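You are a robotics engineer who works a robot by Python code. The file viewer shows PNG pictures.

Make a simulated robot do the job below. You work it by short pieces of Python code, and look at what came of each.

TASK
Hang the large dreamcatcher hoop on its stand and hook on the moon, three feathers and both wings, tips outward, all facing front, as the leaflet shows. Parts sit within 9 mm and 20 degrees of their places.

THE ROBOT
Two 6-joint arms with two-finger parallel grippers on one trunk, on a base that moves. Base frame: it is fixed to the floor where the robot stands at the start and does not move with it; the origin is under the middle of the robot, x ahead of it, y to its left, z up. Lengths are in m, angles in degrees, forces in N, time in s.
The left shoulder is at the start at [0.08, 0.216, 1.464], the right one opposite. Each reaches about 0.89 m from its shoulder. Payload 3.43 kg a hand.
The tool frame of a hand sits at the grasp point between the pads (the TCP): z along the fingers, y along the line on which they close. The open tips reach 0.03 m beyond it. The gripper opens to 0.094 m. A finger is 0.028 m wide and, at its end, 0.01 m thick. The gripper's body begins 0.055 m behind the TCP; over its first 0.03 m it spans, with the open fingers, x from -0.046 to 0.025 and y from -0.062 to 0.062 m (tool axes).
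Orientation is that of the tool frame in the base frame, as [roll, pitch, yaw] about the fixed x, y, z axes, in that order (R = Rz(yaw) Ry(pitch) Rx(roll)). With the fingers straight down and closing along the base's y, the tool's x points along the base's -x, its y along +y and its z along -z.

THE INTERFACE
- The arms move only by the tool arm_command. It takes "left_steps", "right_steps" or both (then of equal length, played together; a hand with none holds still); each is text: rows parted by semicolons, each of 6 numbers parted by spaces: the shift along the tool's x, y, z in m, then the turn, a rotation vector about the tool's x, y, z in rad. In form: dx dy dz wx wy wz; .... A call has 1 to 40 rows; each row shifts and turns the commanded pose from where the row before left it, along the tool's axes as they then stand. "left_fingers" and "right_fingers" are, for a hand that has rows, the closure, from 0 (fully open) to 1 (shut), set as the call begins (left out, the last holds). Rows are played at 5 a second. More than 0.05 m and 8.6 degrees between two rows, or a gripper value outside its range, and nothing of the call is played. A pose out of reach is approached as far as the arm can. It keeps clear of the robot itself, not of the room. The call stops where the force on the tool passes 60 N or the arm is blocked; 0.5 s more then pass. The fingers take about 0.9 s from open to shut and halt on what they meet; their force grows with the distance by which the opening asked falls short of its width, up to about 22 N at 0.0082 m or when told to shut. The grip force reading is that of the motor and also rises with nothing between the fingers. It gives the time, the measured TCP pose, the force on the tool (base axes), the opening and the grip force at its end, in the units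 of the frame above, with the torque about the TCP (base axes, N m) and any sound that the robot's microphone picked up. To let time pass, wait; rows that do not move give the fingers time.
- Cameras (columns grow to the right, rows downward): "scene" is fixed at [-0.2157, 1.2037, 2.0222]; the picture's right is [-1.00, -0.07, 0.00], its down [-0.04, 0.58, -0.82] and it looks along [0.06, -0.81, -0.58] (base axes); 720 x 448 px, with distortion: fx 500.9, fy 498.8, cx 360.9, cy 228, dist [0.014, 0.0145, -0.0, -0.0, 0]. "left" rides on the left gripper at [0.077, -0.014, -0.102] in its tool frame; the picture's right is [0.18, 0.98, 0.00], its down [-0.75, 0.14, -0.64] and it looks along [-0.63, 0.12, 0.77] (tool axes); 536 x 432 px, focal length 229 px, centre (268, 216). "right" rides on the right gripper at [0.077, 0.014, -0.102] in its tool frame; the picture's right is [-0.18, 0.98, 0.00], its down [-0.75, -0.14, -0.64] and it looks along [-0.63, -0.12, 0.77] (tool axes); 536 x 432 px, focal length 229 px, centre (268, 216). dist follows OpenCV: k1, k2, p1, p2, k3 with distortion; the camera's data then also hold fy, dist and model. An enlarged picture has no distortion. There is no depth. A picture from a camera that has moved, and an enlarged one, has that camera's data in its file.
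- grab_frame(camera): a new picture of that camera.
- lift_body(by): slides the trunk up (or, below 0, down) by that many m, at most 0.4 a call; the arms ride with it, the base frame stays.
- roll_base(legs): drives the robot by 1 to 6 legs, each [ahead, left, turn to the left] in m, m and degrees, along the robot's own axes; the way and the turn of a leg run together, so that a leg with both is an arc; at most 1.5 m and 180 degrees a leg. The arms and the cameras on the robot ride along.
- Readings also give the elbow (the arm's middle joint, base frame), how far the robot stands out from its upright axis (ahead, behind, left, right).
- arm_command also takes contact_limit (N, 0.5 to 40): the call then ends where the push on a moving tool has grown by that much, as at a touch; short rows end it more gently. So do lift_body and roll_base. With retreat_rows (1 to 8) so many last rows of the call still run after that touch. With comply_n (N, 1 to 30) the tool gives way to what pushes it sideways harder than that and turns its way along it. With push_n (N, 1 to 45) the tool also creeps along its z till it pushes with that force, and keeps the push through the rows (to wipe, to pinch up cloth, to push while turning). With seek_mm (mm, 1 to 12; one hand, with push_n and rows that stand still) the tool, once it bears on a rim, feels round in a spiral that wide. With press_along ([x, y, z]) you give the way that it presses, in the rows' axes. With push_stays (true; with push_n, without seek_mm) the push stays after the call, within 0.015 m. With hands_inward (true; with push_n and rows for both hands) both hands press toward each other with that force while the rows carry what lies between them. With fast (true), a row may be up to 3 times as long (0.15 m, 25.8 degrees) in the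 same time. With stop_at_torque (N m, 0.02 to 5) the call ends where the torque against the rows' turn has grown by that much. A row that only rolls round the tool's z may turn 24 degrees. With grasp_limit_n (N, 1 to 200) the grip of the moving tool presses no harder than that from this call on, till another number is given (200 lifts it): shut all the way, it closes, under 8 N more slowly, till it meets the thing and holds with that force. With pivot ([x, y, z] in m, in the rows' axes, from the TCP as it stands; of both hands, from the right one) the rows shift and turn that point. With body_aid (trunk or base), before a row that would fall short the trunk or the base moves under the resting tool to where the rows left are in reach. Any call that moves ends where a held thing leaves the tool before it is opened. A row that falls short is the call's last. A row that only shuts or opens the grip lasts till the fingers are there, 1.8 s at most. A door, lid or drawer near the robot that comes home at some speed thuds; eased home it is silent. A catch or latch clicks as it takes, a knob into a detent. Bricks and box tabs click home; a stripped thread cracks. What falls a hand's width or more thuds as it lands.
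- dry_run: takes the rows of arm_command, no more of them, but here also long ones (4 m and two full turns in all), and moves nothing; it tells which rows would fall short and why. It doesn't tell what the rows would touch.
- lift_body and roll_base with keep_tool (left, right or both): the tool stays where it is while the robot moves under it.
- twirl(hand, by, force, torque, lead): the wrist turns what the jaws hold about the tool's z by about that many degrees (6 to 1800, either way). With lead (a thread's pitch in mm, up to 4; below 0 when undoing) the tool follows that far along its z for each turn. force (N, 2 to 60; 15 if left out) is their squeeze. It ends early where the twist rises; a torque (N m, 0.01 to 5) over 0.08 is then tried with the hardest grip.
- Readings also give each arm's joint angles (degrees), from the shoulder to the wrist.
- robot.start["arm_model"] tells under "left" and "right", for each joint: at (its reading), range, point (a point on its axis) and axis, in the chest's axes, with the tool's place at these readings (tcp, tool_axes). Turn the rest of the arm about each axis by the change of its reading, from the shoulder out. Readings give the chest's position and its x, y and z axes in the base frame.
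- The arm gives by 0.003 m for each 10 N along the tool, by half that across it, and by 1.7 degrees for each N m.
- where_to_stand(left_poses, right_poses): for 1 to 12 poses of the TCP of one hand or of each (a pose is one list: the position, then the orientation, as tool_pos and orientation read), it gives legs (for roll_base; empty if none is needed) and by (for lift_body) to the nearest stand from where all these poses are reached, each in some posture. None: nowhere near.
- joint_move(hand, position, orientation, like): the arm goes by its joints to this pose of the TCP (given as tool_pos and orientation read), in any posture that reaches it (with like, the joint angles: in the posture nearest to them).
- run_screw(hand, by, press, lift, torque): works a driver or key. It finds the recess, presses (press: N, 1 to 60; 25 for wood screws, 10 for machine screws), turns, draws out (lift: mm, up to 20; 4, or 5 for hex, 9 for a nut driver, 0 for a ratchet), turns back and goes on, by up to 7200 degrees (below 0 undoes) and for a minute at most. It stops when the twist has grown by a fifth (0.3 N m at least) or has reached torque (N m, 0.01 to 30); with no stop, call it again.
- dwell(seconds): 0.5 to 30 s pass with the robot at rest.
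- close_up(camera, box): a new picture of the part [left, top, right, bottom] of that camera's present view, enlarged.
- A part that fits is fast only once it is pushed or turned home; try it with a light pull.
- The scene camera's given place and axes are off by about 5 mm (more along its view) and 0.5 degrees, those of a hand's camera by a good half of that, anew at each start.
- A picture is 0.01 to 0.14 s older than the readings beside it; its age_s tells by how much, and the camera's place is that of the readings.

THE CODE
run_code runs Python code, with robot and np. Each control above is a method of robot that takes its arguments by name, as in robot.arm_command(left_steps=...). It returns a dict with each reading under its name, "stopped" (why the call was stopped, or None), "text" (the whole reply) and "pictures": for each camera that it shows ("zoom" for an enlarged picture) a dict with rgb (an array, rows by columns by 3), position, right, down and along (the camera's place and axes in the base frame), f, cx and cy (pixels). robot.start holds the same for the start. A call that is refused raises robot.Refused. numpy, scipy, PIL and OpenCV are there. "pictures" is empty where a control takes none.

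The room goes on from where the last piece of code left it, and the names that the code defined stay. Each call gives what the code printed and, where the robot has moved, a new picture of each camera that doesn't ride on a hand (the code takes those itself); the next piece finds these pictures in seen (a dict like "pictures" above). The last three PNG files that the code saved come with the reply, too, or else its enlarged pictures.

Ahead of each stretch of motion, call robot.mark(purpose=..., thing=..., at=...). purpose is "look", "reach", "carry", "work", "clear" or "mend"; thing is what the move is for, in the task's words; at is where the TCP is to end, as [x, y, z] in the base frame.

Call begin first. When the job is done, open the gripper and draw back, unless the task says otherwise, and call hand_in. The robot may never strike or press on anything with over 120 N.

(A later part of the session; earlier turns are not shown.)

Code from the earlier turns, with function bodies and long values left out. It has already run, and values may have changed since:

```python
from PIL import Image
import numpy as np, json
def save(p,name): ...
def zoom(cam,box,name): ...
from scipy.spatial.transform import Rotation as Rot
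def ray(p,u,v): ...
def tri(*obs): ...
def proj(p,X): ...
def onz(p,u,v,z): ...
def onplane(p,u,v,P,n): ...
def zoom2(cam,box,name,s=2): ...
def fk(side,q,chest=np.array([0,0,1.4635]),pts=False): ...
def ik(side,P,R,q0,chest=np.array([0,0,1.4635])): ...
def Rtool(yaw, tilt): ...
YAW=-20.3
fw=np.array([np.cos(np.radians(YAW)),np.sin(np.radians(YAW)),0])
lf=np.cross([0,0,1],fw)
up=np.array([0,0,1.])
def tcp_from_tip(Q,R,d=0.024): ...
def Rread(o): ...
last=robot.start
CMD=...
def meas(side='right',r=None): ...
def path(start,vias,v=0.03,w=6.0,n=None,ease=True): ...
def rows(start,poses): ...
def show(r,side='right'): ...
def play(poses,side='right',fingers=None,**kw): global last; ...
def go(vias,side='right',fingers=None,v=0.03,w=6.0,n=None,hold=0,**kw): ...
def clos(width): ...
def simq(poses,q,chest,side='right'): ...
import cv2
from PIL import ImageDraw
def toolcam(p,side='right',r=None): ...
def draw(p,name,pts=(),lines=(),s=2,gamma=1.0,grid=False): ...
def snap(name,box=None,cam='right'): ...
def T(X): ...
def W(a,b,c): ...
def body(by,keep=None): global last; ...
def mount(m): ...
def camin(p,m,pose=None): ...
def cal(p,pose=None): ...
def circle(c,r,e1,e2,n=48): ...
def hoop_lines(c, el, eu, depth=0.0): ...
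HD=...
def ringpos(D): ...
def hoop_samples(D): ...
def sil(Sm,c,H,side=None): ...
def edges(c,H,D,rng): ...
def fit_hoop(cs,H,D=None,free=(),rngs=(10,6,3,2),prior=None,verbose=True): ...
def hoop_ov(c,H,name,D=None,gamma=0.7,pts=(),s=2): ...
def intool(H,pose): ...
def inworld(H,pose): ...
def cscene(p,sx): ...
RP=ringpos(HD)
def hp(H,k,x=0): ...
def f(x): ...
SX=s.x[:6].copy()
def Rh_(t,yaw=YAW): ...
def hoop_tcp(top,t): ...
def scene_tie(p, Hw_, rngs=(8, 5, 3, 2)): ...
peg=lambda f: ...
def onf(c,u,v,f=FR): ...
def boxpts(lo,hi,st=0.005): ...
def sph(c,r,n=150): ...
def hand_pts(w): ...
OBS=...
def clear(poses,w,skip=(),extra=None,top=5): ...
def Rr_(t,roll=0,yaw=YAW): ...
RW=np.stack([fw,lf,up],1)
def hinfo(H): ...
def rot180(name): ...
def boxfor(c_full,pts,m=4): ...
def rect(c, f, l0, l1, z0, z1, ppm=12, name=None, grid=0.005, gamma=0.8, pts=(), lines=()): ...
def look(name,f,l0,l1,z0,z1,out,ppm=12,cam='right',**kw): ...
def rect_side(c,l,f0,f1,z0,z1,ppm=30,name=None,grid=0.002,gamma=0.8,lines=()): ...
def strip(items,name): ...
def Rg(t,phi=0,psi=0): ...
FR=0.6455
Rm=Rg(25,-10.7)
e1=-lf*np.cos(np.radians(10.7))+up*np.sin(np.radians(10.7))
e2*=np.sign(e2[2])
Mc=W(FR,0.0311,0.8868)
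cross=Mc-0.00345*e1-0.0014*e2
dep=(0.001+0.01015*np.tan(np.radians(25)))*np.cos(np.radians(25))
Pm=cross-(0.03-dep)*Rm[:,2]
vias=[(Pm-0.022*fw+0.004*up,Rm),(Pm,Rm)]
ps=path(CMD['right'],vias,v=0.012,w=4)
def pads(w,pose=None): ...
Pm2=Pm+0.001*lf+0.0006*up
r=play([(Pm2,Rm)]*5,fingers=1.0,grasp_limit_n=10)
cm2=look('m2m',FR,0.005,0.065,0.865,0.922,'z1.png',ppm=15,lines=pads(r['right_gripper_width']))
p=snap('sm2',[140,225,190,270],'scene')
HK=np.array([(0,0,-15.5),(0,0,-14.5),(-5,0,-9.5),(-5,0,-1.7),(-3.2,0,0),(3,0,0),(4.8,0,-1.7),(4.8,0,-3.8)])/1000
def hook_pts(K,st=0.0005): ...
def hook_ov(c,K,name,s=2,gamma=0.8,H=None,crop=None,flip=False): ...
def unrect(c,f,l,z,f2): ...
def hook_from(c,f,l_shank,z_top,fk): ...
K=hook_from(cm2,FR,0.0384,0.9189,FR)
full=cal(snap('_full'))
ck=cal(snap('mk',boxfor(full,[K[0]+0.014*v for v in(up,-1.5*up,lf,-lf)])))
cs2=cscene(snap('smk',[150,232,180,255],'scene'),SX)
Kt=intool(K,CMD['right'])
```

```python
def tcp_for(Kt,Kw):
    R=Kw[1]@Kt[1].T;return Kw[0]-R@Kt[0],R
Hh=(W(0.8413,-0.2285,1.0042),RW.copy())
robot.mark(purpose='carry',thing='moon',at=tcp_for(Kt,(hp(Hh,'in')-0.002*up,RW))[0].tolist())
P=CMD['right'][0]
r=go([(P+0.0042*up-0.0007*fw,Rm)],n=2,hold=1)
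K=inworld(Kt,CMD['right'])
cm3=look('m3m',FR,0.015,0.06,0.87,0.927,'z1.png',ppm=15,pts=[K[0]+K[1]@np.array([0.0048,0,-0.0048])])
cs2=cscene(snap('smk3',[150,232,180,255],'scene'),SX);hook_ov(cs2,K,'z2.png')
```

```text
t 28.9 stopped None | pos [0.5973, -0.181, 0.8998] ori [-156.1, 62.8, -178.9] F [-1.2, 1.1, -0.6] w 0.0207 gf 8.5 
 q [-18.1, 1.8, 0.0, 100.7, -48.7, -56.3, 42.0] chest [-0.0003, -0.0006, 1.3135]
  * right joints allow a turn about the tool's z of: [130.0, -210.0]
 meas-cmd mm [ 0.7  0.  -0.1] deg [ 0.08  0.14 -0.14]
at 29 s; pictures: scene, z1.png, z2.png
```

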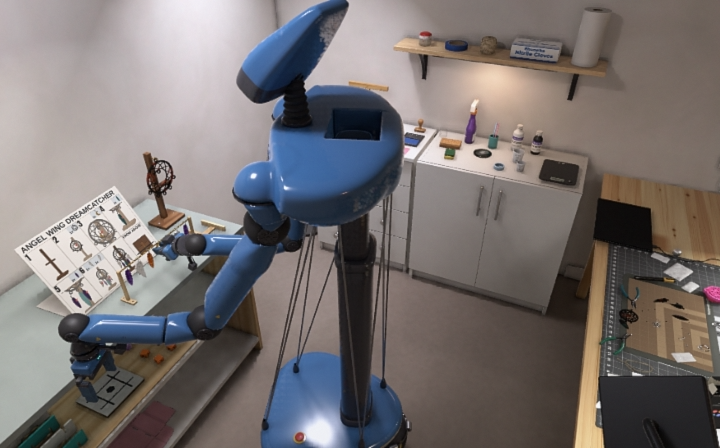

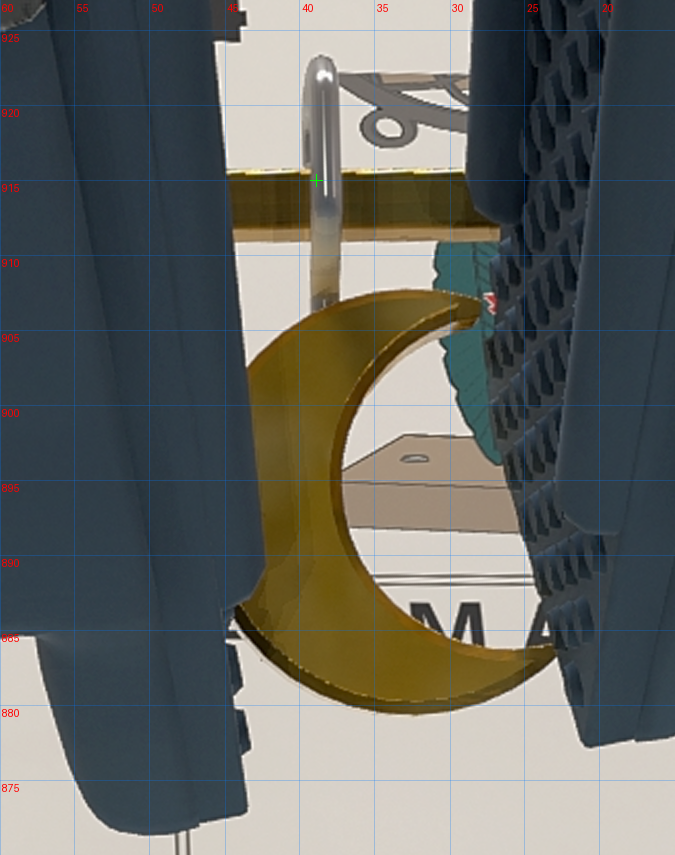

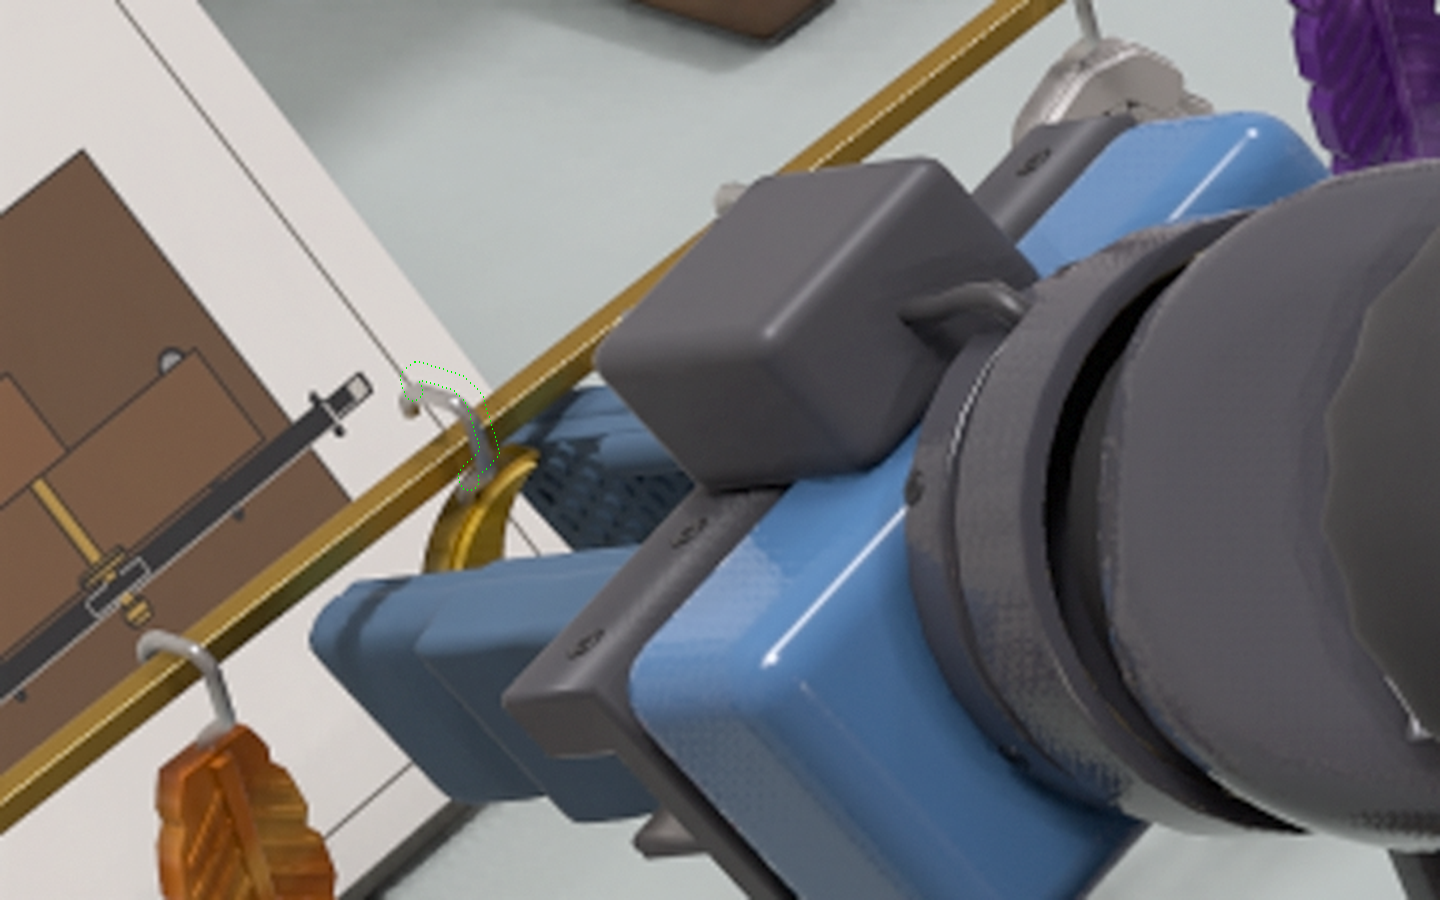

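```python
def hook_goal(H,k,x,dz=0.00175,dl=0,R=None): return (hp(H,k)+x*fw+dz*up+dl*lf,RW if R is None else R)
P=CMD['right'][0]
end=tcp_for(Kt,hook_goal(Hh,'in',-0.020));print(T(end[0]))
vias=[(P-0.016*fw+0.0006*up,Rm),(W(0.592,0.02,0.935),Rm),(W(0.635,-0.10,1.0),Rm),(W(0.735,-0.212,1.012),Rm),end]
ps=path(CMD['right'],[vias[0]],n=2,ease=False)+path(vias[0],vias[1:],v=0.028)
held=(boxpts(np.array([-.002,-.015,-.044]),np.array([.002,.009,-.014]),.003)@Kt[1].T+Kt[0])
OBS.pop('moon');clear(ps[2:],0.021,extra=held);print(len(ps))
q=simq(ps[::3]+[ps[-1]],last['right_joint angles'],np.array(last['chest position']))
```

```text
[ 0.7988 -0.23    1.0094]
clear: [(('fing', 'rail'), np.float64(5.2), 0), (('fing', 'hoop'), np.float64(6.1), 18), (('fing', 'teal'), np.float64(10.7), 1), (('held', 'rail'), np.float64(13.7), 0), (('fing', 'orange'), np.float64(13.7), 0)]
21
[ 0.589 -0.178  0.9  ] [-19.   1.   0. 102. -49. -57.  43.] 0.0
[ 0.574 -0.178  0.911] [-20.  -1.   0. 106. -49. -59.  41.] 0.0
[ 0.562 -0.206  0.955] [-16.  -3.   0. 116. -43. -62.  32.] 0.0
[ 0.561 -0.289  0.994] [ -1.  -3.   0. 123. -28. -61.  14.] 0.0
[ 0.572 -0.371  1.007] [ 13.   1.   0. 121. -13. -58.   0.] 0.0
[ 0.612 -0.448  1.012] [ 23.  11.   0. 110.  -3. -56.  -9.] 0.0
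[ 0.658 -0.487  1.01 ] [ 25.  19.   0.  98.  -0. -52. -11.] 0.0
[ 0.669 -0.493  1.009] [ 25.  21.   0.  95.  -0. -51. -12.] 0.0
at 29 s; pictures: none, as the robot has not moved
```

```python
r=play(ps+[ps[-1]])
def hoopfit(H,box=None,name='_h',rngs=(10,6,3,2),out=None):
    full=cal(snap('_full'))
    if box is None:
        X=sil(hoop_samples(HD),full,H)[0];U=proj(full,X);box=[max(0,U[:,0].min()-5),max(0,U[:,1].min()-5),min(536,U[:,0].max()+5),min(275,U[:,1].max()+5)]
    c=cal(snap(name,box));H2,_=fit_hoop([c],H,rngs=rngs);hinfo(H2)
    if out:hoop_ov(c,H2,out);rot180(out)
    return H2,c
H1,c1=hoopfit(Hh,out='z1.png')
K=inworld(Kt,CMD['right'])
def closeK(K,H,out,half=0.016):
    full=cal(snap('_full'));ck=cal(snap('_k',boxfor(full,[K[0]+half*v for v in(up,-1.4*up,lf,-lf)])));hook_ov(ck,K,out,flip=True,H=H);return ck
ck=closeK(K,H1,'z2.png')
def sceneK(K,H,out,crop=200):
    S0=cscene(robot.start['pictures']['scene'],SX);u,v=proj(S0,H[0]*0.5+K[0]*0.5);u-=2;v-=1
    p=snap('_s',[u-36,v-24,u+36,v+24],'scene');c=scene_tie(p,H);hook_ov(c,K,'/tmp/t/a.bmp',s=6,H=H,crop=crop*2);Image.open('/tmp/t/a.bmp').save(out);return c
cs=sceneK(K,H1,'z3.png')
```

```text
t 33.3 stopped None | pos [0.6692, -0.4943, 1.009] ori [-156.1, 62.8, -178.8] F [-0.5, -0.5, -0.7] w 0.0207 gf 7.9 
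 q [25.3, 21.0, 0.0, 95.1, 0.0, -50.7, -11.7] chest [-0.0002, -0.0008, 1.3135]
  * right joints allow a turn about the tool's z of: [180.0, -160.0]
 meas-cmd mm [-0.2 -1.4 -0.4] deg [ 0.08  0.14 -0.04]
n 333 inl 284 med 0.25
hoop [ 0.8412 -0.2279  1.0047] rot(fw,lf,up) [-0.32  0.14  0.01] top [ 0.8414 -0.2275  1.0824]
tie [-0.84  0.05 -0.15] 286 201
at 33 s; pictures: scene, z1.png, z2.png, z3.png
```

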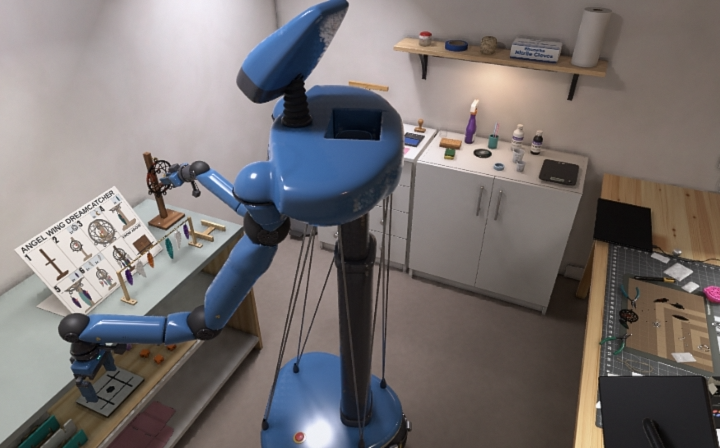

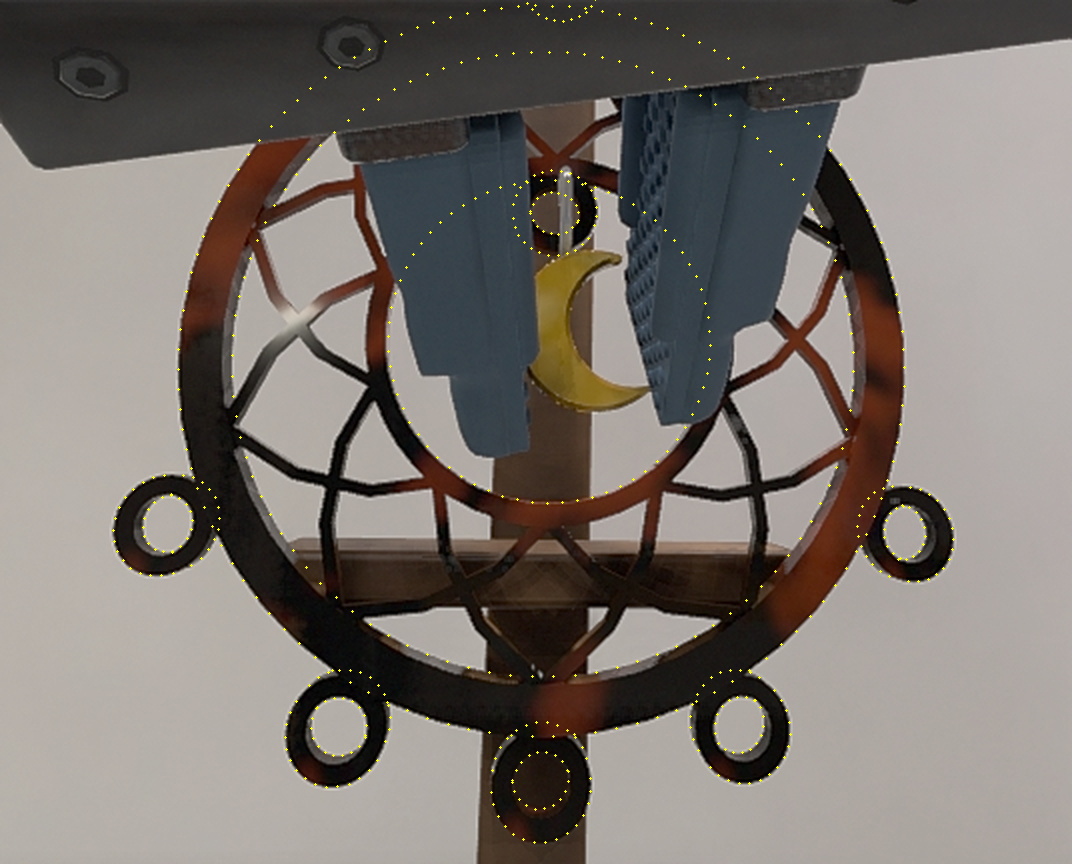

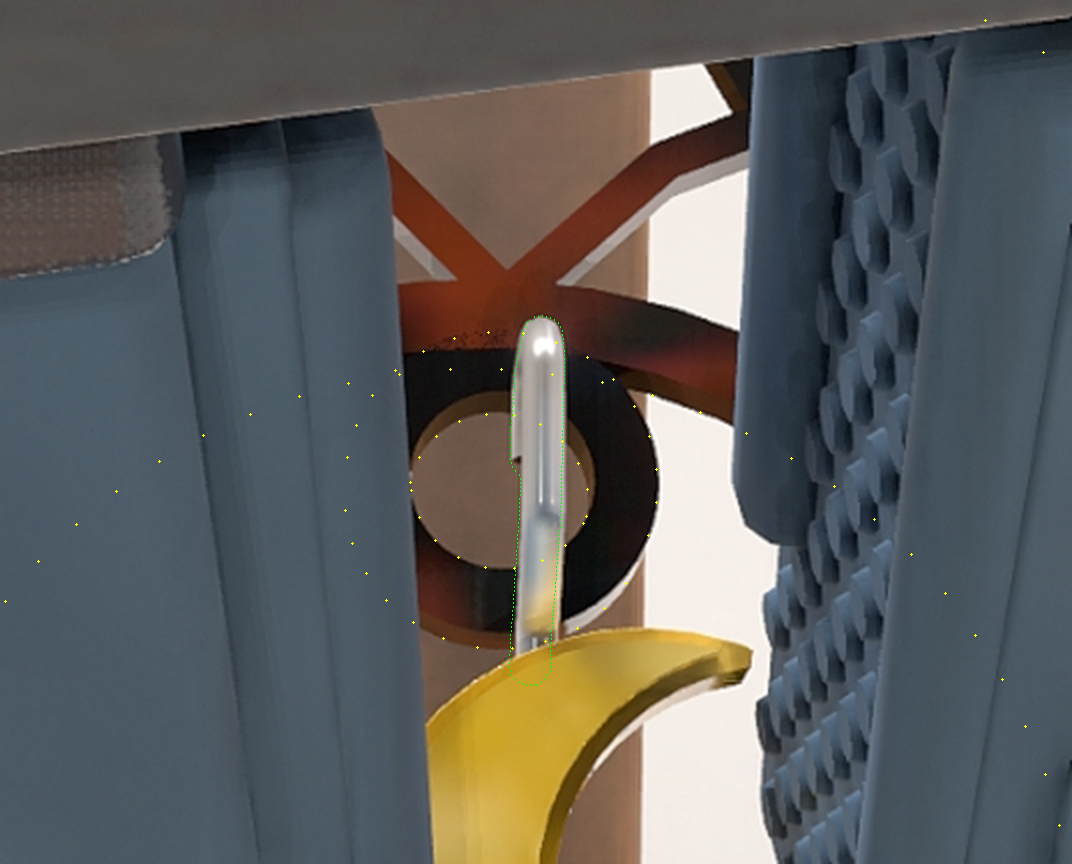

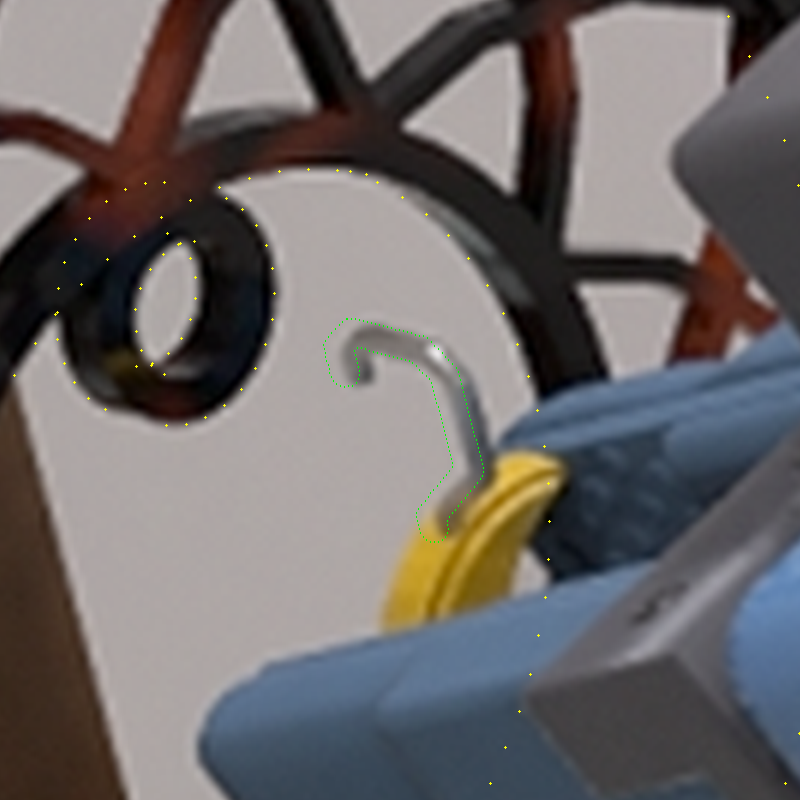

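```python
def slide(K,ck,cs,du,dv,s=6):
    d=K[0]-ck['position'];d/=np.linalg.norm(d);g=(proj(cs,K[0]+0.001*d)-proj(cs,K[0]))*s
    t=(g@np.array([du,dv]))/(g@g);print('slide mm',round(t,2),'g',g,'res px',np.array([du,dv])-t*g)
    return (K[0]+0.001*t*d,K[1])
K=slide(K,ck,cs,14,3);Kt=intool(K,CMD['right']);hook_ov(cs,K,'z1.png',s=6,H=H1,crop=400)
def hoop_cloud():
    o=[]
    def ann(cy,cz,r0,r1,t):
        for r in np.linspace(r0,r1,max(2,int((r1-r0)/0.0012))):
            a=np.linspace(0,2*np.pi,int(2*np.pi*r/0.0008))
            for x in np.linspace(-t/2,t/2,4):o.append(np.stack([0*a+x,cy+r*np.cos(a),cz+r*np.sin(a)],1))
    ann(0,0,.062,.07,.006);ann(0,0,.032,.036,.004)
    for k,(a,b) in RP.items():ann(a,b,.005,.0085,.004)
    return np.concatenate(o)
HC=hoop_cloud()
def fing_clear(pose,w,X):
    Y=(X-pose[0])@pose[1];out=[]
    for sg in(1,-1):
        Z=Y*[1,sg,1];d=9
        for lo,hi in(([-.014,w/2,.012],[.014,w/2+.010,.03]),([-.014,w/2,-.055],[.014,w/2+.017,.012])):
            e=np.maximum(np.array(lo)-Z,Z-np.array(hi));sd=np.linalg.norm(np.maximum(e,0),axis=1)+np.minimum(e.max(1),0);d=min(d,sd.min())
        out.append(round(d*1000,1))
    return out
from scipy.spatial import cKDTree
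def hook_clear(K,H): return round((cKDTree(HC@H[1].T+H[0]).query(hook_pts(K))[0].min()-0.001)*1000,1)
for x,dz in[(-.004,.0016),(-.001,.0016),(-.0008,0),(-.0008,-.0015),(-.0008,-.003),(0,-.002)]:
    G=hook_goal(H1,'in',x,dz);ps_=tcp_for(Kt,G);print(x,dz,'hook',hook_clear(G,H1),'fingers',fing_clear(ps_,0.0207,HC@H1[1].T+H1[0]),fing_clear(ps_,0.0245,HC@H1[1].T+H1[0]))
```

```text
slide mm -1.06 g [-10.7378  -6.7725] res px [ 2.6306 -4.1708]
-0.004 0.0016 hook 1.8 fingers [np.float64(5.3), np.float64(2.6)] [np.float64(4.1), np.float64(1.7)]
-0.001 0.0016 hook 1.4 fingers [np.float64(4.9), np.float64(1.5)] [np.float64(3.6), np.float64(0.3)]
-0.0008 0 hook 1.4 fingers [np.float64(3.5), np.float64(0.7)] [np.float64(2.2), np.float64(-0.1)]
-0.0008 -0.0015 hook 1.1 fingers [np.float64(2.2), np.float64(0.1)] [np.float64(1.0), np.float64(-0.8)]
-0.0008 -0.003 hook 0.7 fingers [np.float64(0.8), np.float64(-0.4)] [np.float64(0.0), np.float64(-1.2)]
0 -0.002 hook 1.8 fingers [np.float64(1.8), np.float64(-0.0)] [np.float64(0.7), np.float64(-0.9)]
at 33 s; pictures: z1.png
```

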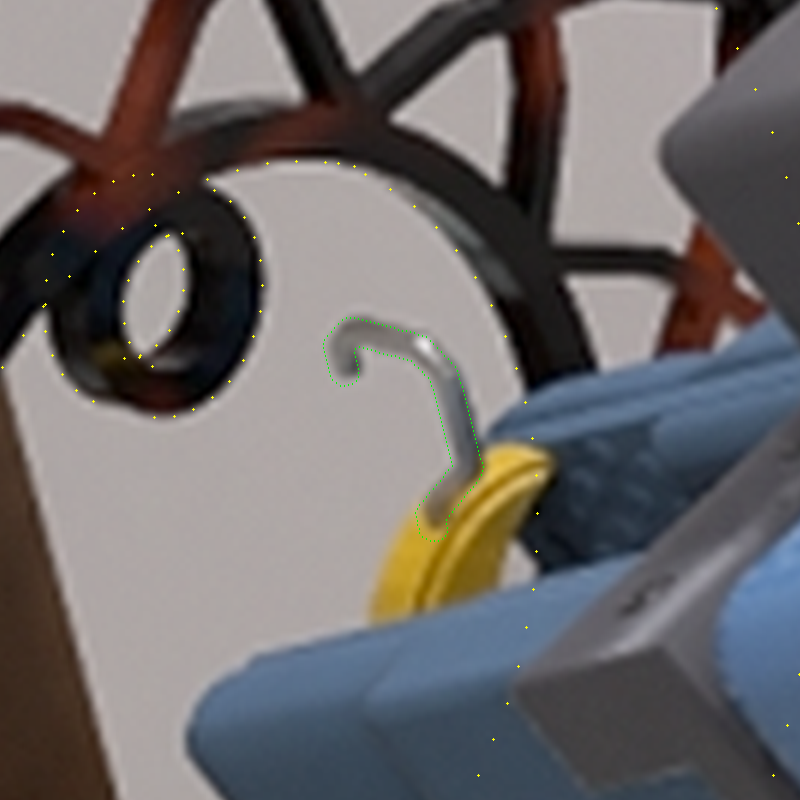

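```python
def Rk(phi=0,psi=0): return Rot.from_rotvec(up*np.radians(psi)).as_matrix()@Rot.from_rotvec(fw*np.radians(phi)).as_matrix()@RW
for x,dz in[(-.001,.0015),(-.0005,-.0022)]:
    G=hook_goal(H1,'in',x,dz,0.0003,Rk(3));ps_=tcp_for(Kt,G);print(x,dz,'hook',hook_clear(G,H1),'fingers',fing_clear(ps_,0.0207,HC@H1[1].T+H1[0]),fing_clear(ps_,0.0245,HC@H1[1].T+H1[0]))
vias=[tcp_for(Kt,hook_goal(H1,'in',x,0.0015,0.0003,Rk(3))) for x in(-0.011,-0.001)]
r=go(vias,v=0.004,w=2,hold=1,contact_limit=3)
H2,c1=hoopfit(H1)
K=inworld(Kt,CMD['right']);print('hook rel ring mm',T(K[0]-hp(H2,'in'))*1000)
ck=closeK(K,H2,'z1.png');cs=sceneK(K,H2,'z2.png')
```

```text
-0.001 0.0015 hook 1.5 fingers [np.float64(3.9), np.float64(2.8)] [np.float64(2.5), np.float64(1.5)]
-0.0005 -0.0022 hook 1.3 fingers [np.float64(0.8), np.float64(0.5)] [np.float64(-0.2), np.float64(-0.4)]
t 35.2 stopped None | pos [0.6896, -0.4999, 1.0093] ori [-162.6, 63.7, 175.2] F [-0.2, -0.3, 0.0] w 0.0207 gf 8.5 
 q [25.4, 24.2, 0.0, 90.5, 1.8, -49.7, -10.2] chest [-0.0002, -0.0007, 1.3135]
  * right joints allow a turn about the tool's z of: [180.0, -160.0]
 meas-cmd mm [ 0.7 -2.1 -0.6] deg [ 0.17  0.2  -0.23]
n 335 inl 290 med 0.25
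hoop [ 0.841  -0.2277  1.0044] rot(fw,lf,up) [-0.34 -0.13  0.01] top [ 0.8408 -0.2273  1.0821]
hook rel ring mm [-0.6766  0.1562  1.8058]
tie [-0.99  0.2  -0.38] 261 177
at 35 s; pictures: scene, z1.png, z2.png
```

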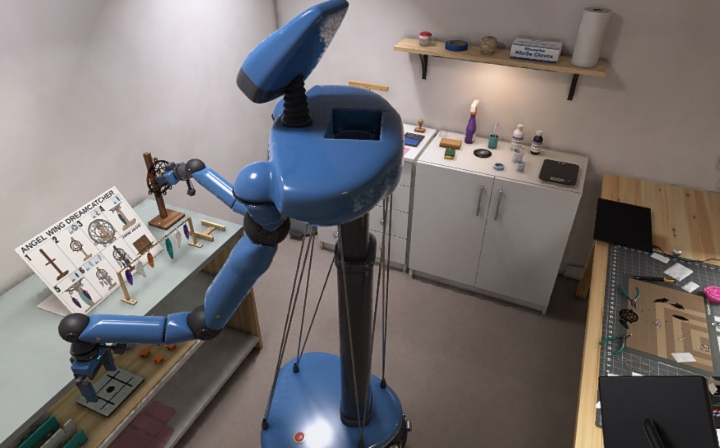

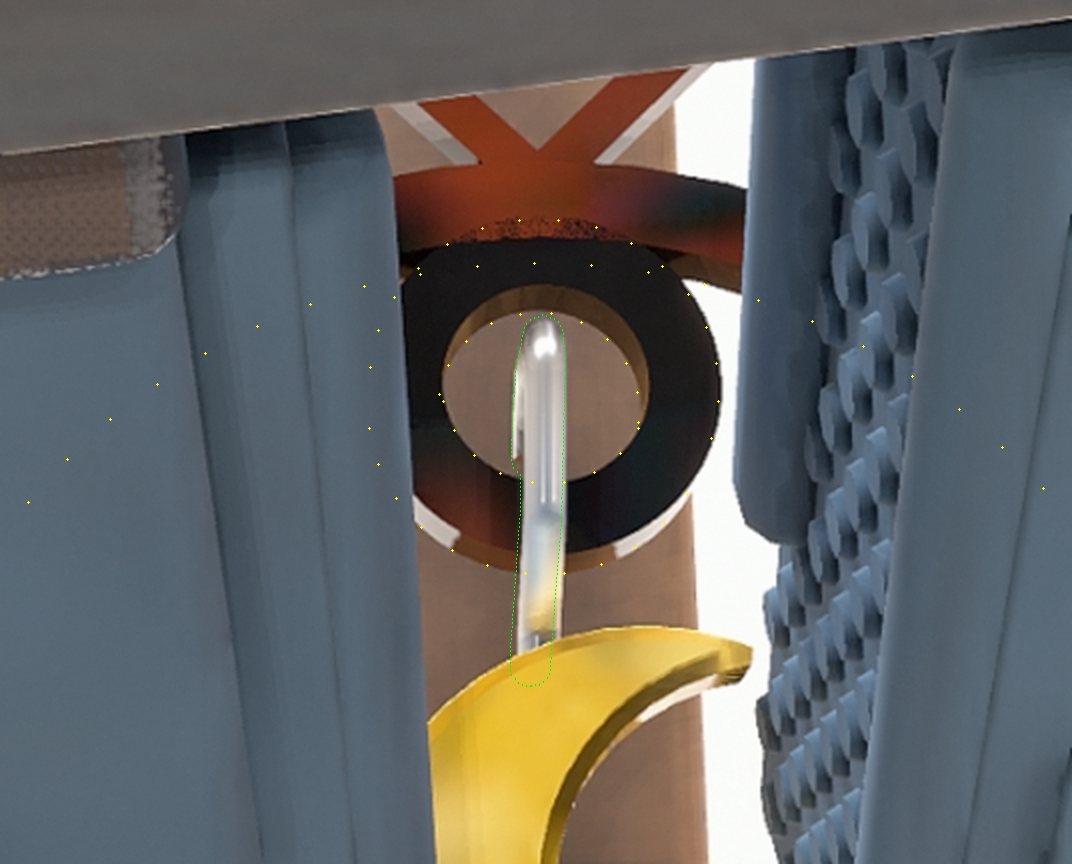

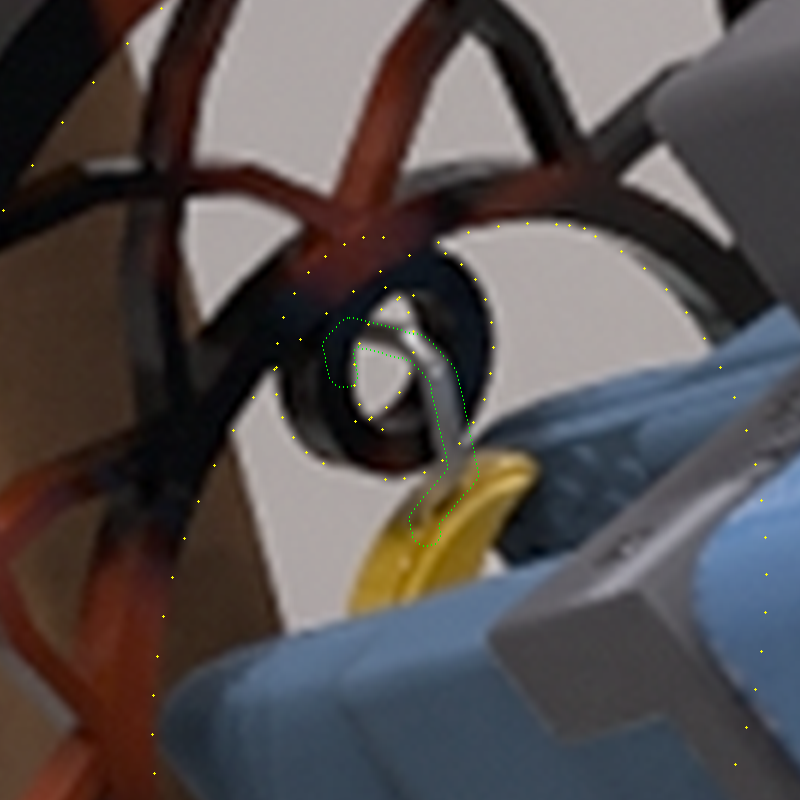

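```python
r=go([tcp_for(Kt,hook_goal(H2,'in',-0.0005,-0.002,0.0002,Rk(3)))],n=2,hold=1)
K=inworld(Kt,CMD['right']);ck=closeK(K,H2,'z1.png')
robot.mark(purpose='clear',thing='moon',at=(CMD['right'][0]-0.03*fw).tolist())
r=play([CMD['right']]*3,fingers=clos(0.0245))
H3,c1=hoopfit(H2,out='z2.png');cs=sceneK(K,H3,'z3.png')
```

```text
t 35.9 stopped None | pos [0.69, -0.4992, 1.0068] ori [-162.6, 63.7, 175.2] F [0.3, 1.2, 0.1] w 0.0207 gf 8.5 
 q [25.4, 24.1, 0.0, 90.0, 1.8, -49.2, -10.2] chest [-0.0002, -0.0007, 1.3135]
  * right joints allow a turn about the tool's z of: [180.0, -160.0]
 meas-cmd mm [ 0.9 -1.3  0.7] deg [ 0.17  0.2  -0.23]
t 36.9 stopped None | pos [0.6904, -0.5002, 1.0081] ori [-162.6, 63.7, 175.2] F [-1.0, 0.3, 0.8] w 0.0246 gf 0.0 
 q [25.4, 24.2, 0.0, 90.0, 1.7, -49.2, -10.1] chest [-0.0004, -0.0006, 1.3136]
  * right joints allow a turn about the tool's z of: [180.0, -160.0]
 meas-cmd mm [ 1.3 -2.3  2. ] deg [ 0.17  0.2  -0.23]
n 338 inl 297 med 0.25
hoop [ 0.8404 -0.2292  1.0033] rot(fw,lf,up) [-1.24 -0.11  0.05] top [ 0.8403 -0.2275  1.081 ]
tie [-1.85  0.79 -1.29] 255 194
at 37 s; pictures: scene, z1.png, z2.png, z3.png
```

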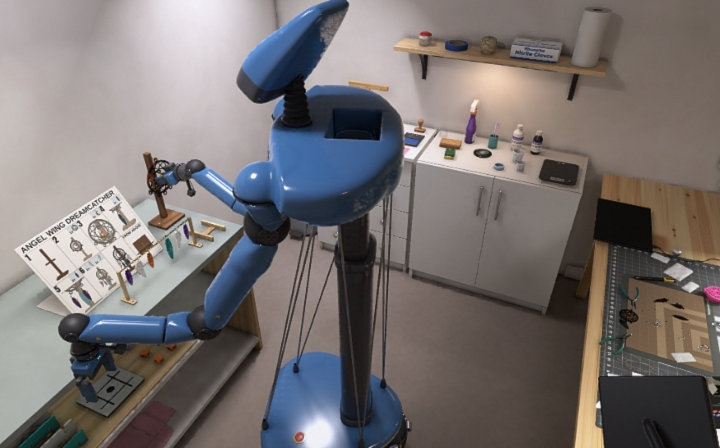

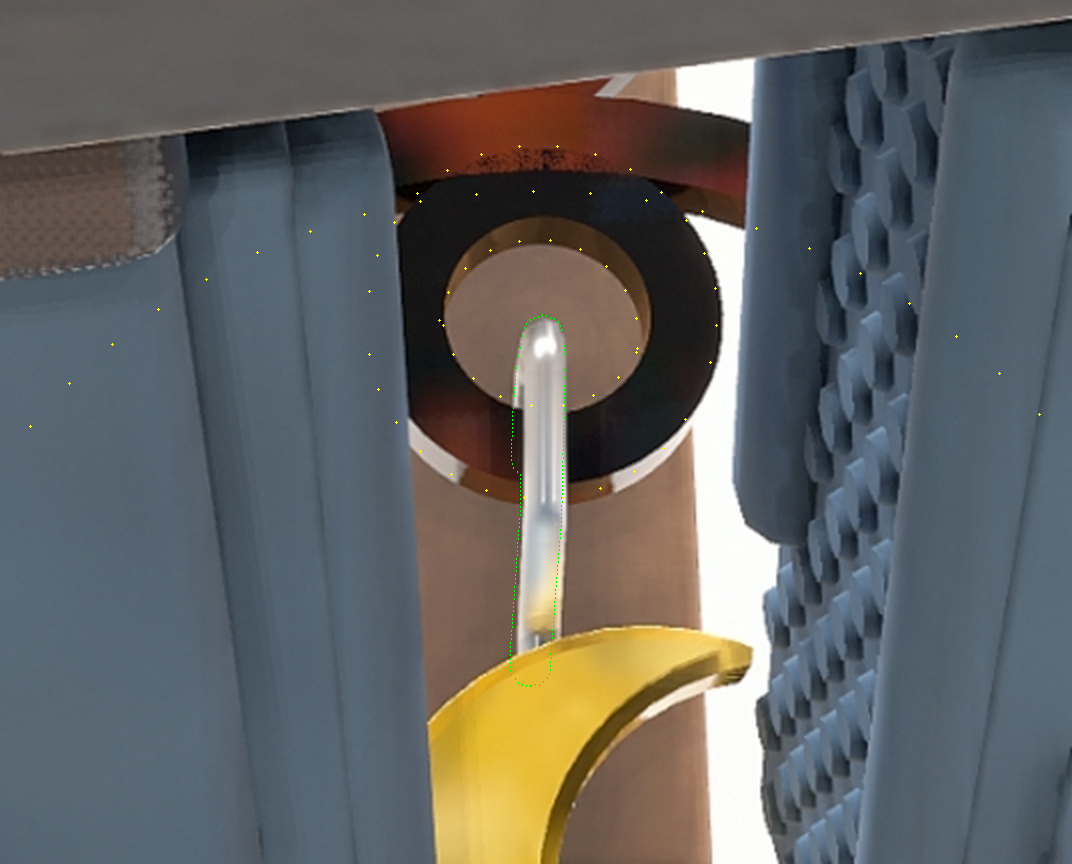

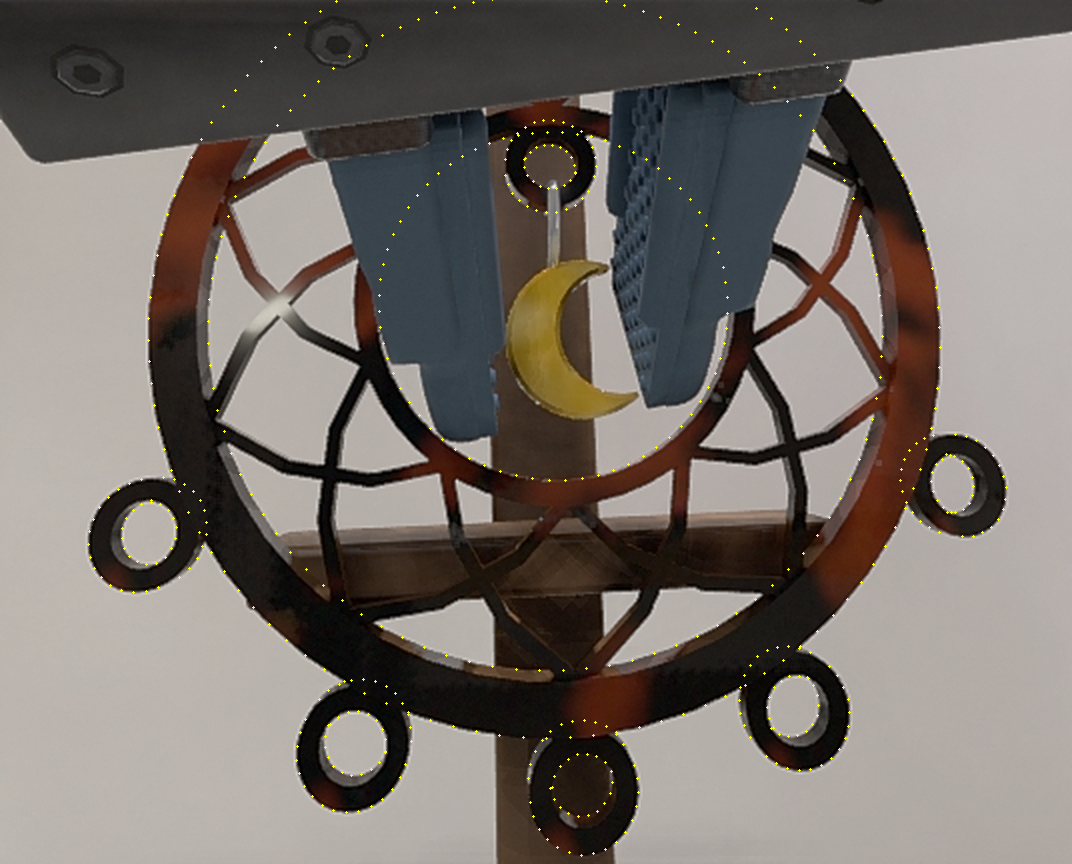

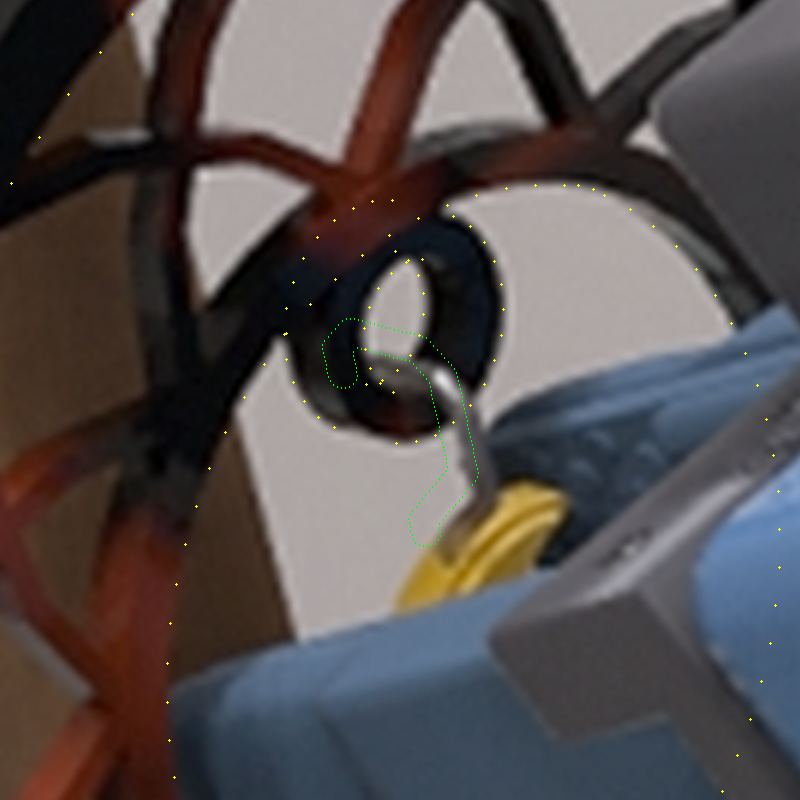

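```python
P,R=CMD['right']
r=go([(P-0.012*fw+0.0025*up+0.0003*lf,R),(P-0.035*fw+0.006*up,Rg(24,-5))],v=0.009,w=3)
H4,c1=hoopfit(H3,out='z1.png');K=hook_goal(H4,'in',0,-0.004);cs=sceneK(K,H4,'z2.png',crop=260)
# next: teal feather
FR=0.6447
def grasp_pose(l,zc,zcontact,t,phi=0,cover=0.002,f=None):
    R=Rg(t,phi);dep=(cover+(zc-zcontact)*np.tan(np.radians(t)))*np.cos(np.radians(t))
    return W(f or FR,l,zc)-(0.03-dep)*R[:,2],R
Gt=grasp_pose(-0.0113,0.875,0.865,20);print(T(Gt[0]))
pre=(Gt[0]-0.022*fw+0.002*up,Gt[1])
vias=[(W(0.70,-0.205,1.005),Rg(22,-2)),(W(0.605,-0.11,0.965),Rg(20)),(W(0.580,-0.03,0.905),Rg(20)),pre]
ps=path(CMD['right'],vias,v=0.028);clear(ps,0.037);print(len(ps))
```

```text
t 38.6 stopped None | pos [0.6578, -0.4871, 1.0122] ori [-167.8, 65.4, 170.8] F [-0.8, -0.4, 1.0] w 0.0245 gf 0.1 
 q [26.3, 18.7, 0.0, 98.7, 4.1, -51.5, -9.6] chest [-0.0002, -0.0008, 1.3135]
  * right joints allow a turn about the tool's z of: [180.0, -160.0]
 meas-cmd mm [ 1.6 -1.4  0.1] deg [-0.01  0.12 -0.03]
n 353 inl 308 med 0.25
hoop [ 0.8412 -0.2278  1.0049] rot(fw,lf,up) [-0.06  0.06  0.15] top [ 0.8412 -0.2277  1.0826]
tie [-0.86 -0.08  0.02] 296 232
[ 0.6215 -0.0113  0.8834]
clear: [(('fing', 'w1'), np.float64(7.3), 16), (('fing', 'teal'), np.float64(7.4), 16), (('fing', 'rail'), np.float64(22.1), 15), (('fing', 'p1'), np.float64(24.0), 10), (('fing', 'hoop'), np.float64(24.5), 0)]
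17
at 39 s; pictures: scene, z1.png, z2.png
```

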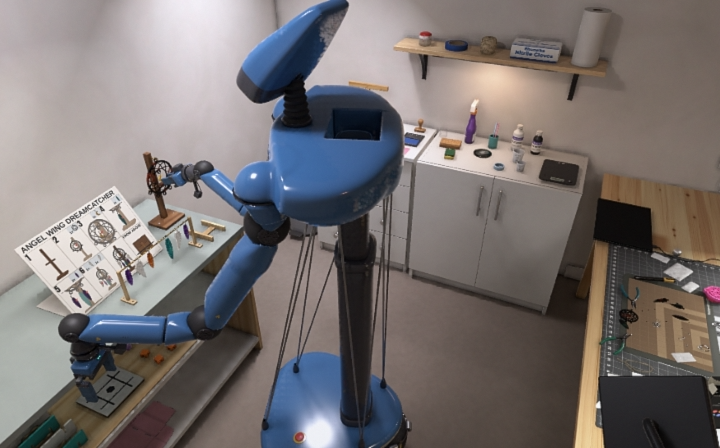

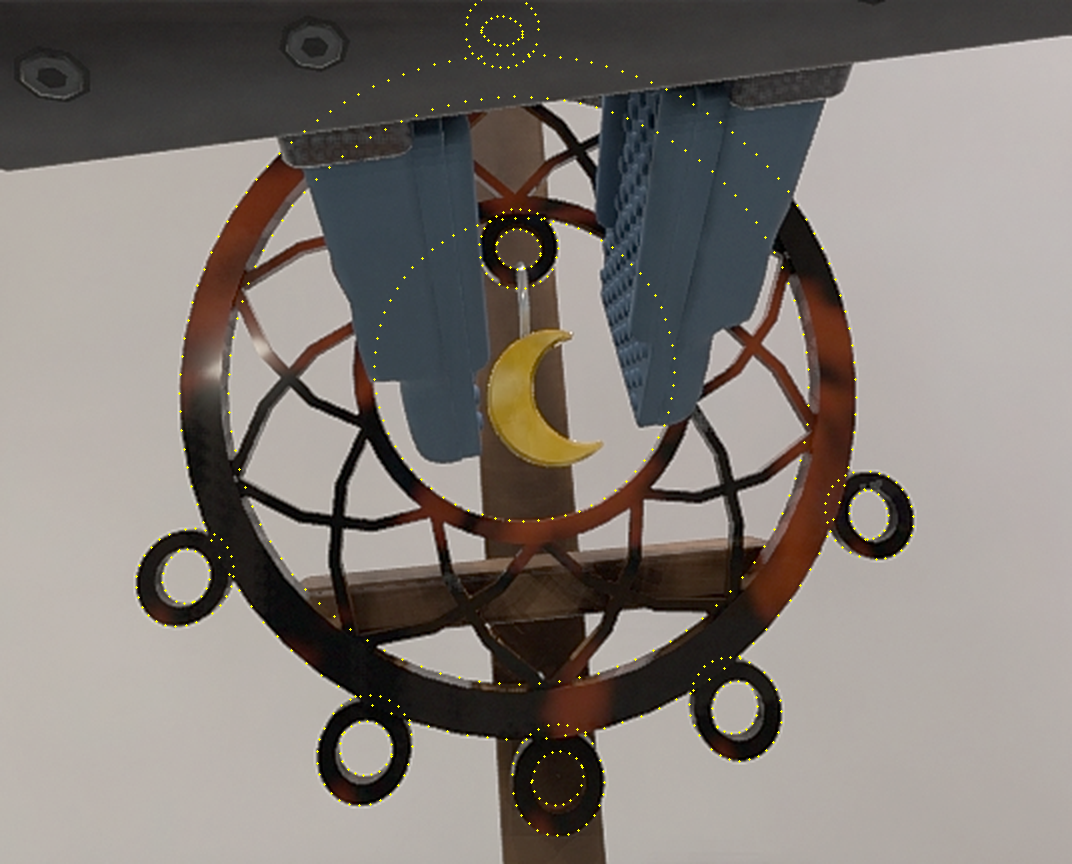

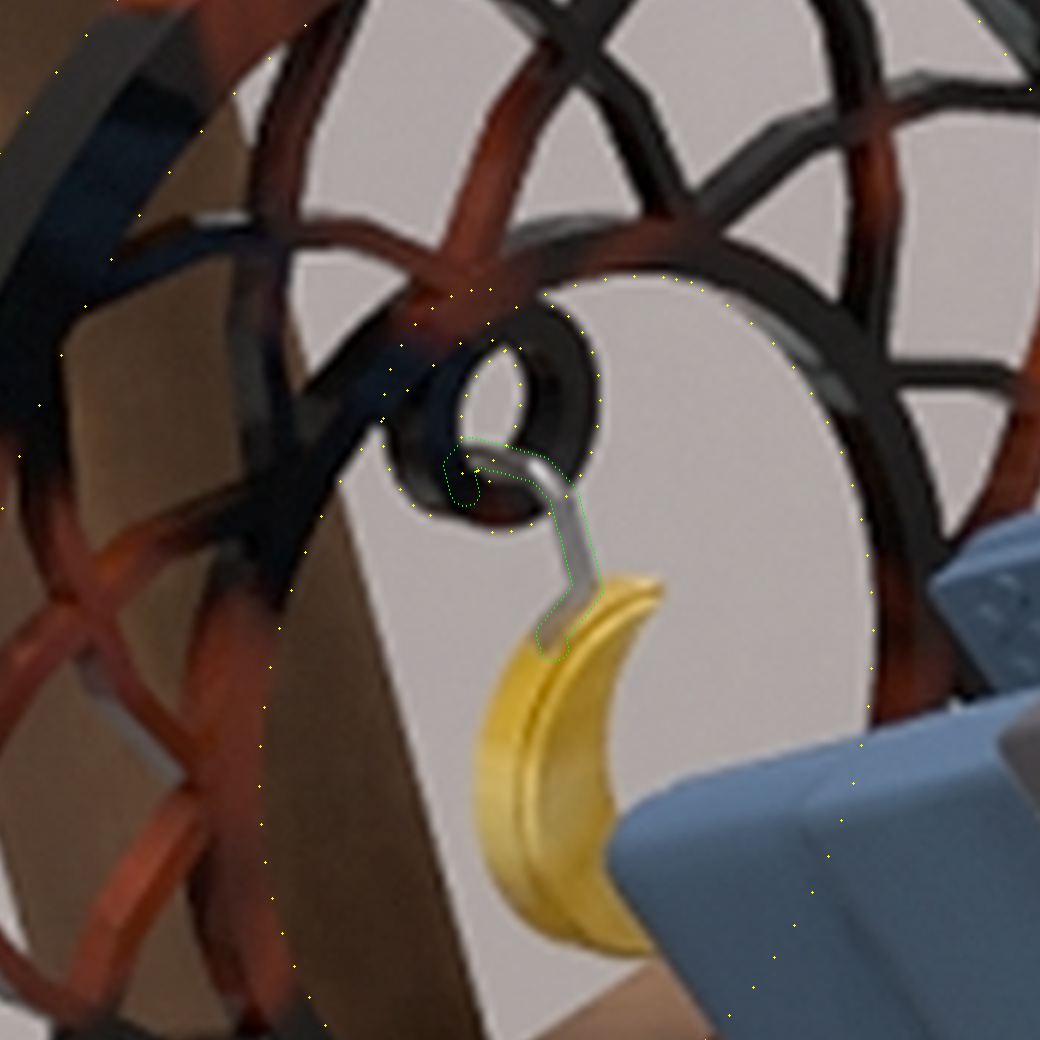

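```python
robot.mark(purpose='reach',thing='teal feather',at=Gt[0].tolist())
r=play(ps+[ps[-1]],fingers=clos(0.037))
ct0=look('t0',FR,-0.045,0.02,0.795,0.922,'z1.png',ppm=8,lines=pads(0.037))
```

```text
t 42.2 stopped None | pos [0.5597, -0.2189, 0.8848] ori [179.9, 69.8, 159.5] F [0.3, 0.3, -0.1] w 0.0369 gf 0.2 
 q [-12.0, -8.2, 0.0, 105.9, -48.1, -42.3, 51.8] chest [-0.0002, -0.0006, 1.3135]
  * right joints allow a turn about the tool's z of: [120.0, -220.0]
 meas-cmd mm [ 1.4 -0.3 -0.6] deg [ 0.1   0.18 -0.11]
at 42 s; pictures: scene, z1.png
```

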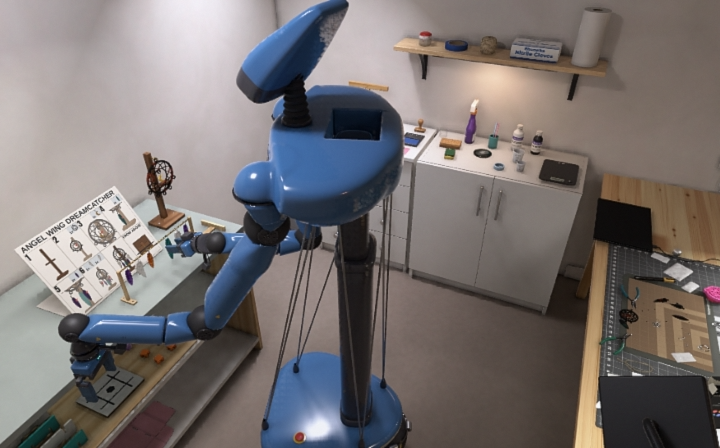

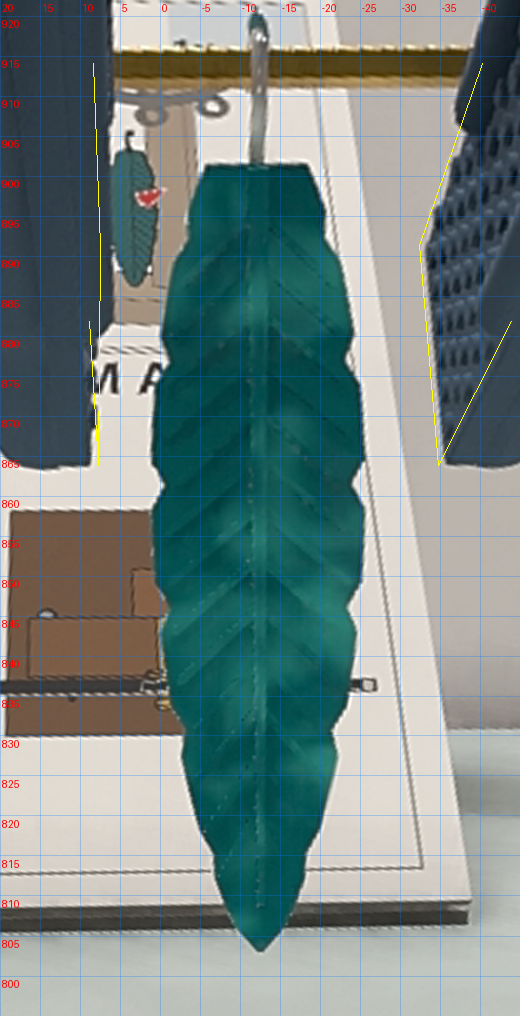

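```python
Gt=grasp_pose(-0.0122,0.8765,0.867,20)
r=go([Gt],v=0.009,hold=1)
ct1=look('t1',FR,-0.04,0.015,0.85,0.922,'/tmp/t/a.bmp',ppm=12,lines=pads(0.037))
r=play([Gt]*4,fingers=1.0,grasp_limit_n=10)
ct2=look('t2',FR,-0.04,0.015,0.85,0.922,'/tmp/t/b.bmp',ppm=12,lines=pads(r['right_gripper_width']))
strip(['/tmp/t/a.bmp','/tmp/t/b.bmp'],'z1.png')
ct3=look('t3',FR,-0.045,0.02,0.795,0.922,'z2.png',ppm=8)
```

```text
t 43.4 stopped None | pos [0.58, -0.2283, 0.8846] ori [179.8, 69.8, 159.5] F [-0.3, -0.2, 0.2] w 0.0369 gf 0.2 
 q [-9.6, -5.2, 0.0, 103.0, -45.9, -40.6, 49.4] chest [-0.0002, -0.0006, 1.3135]
  * right joints allow a turn about the tool's z of: [120.0, -220.0]
 meas-cmd mm [ 1.5 -1.3 -0.4] deg [ 0.13  0.16 -0.01]
t 45.2 stopped None | pos [0.5796, -0.2282, 0.8851] ori [179.7, 69.8, 159.5] F [0.4, 0.2, 1.1] w 0.026 gf 8.1 
 q [-9.7, -5.3, 0.0, 103.1, -45.9, -40.6, 49.4] chest [-0.0005, -0.0006, 1.3135]
  * right joints allow a turn about the tool's z of: [120.0, -220.0]
 meas-cmd mm [ 1.1 -1.2  0.1] deg [0.17 0.15 0.08]
at 45 s; pictures: scene, z1.png, z2.png
```

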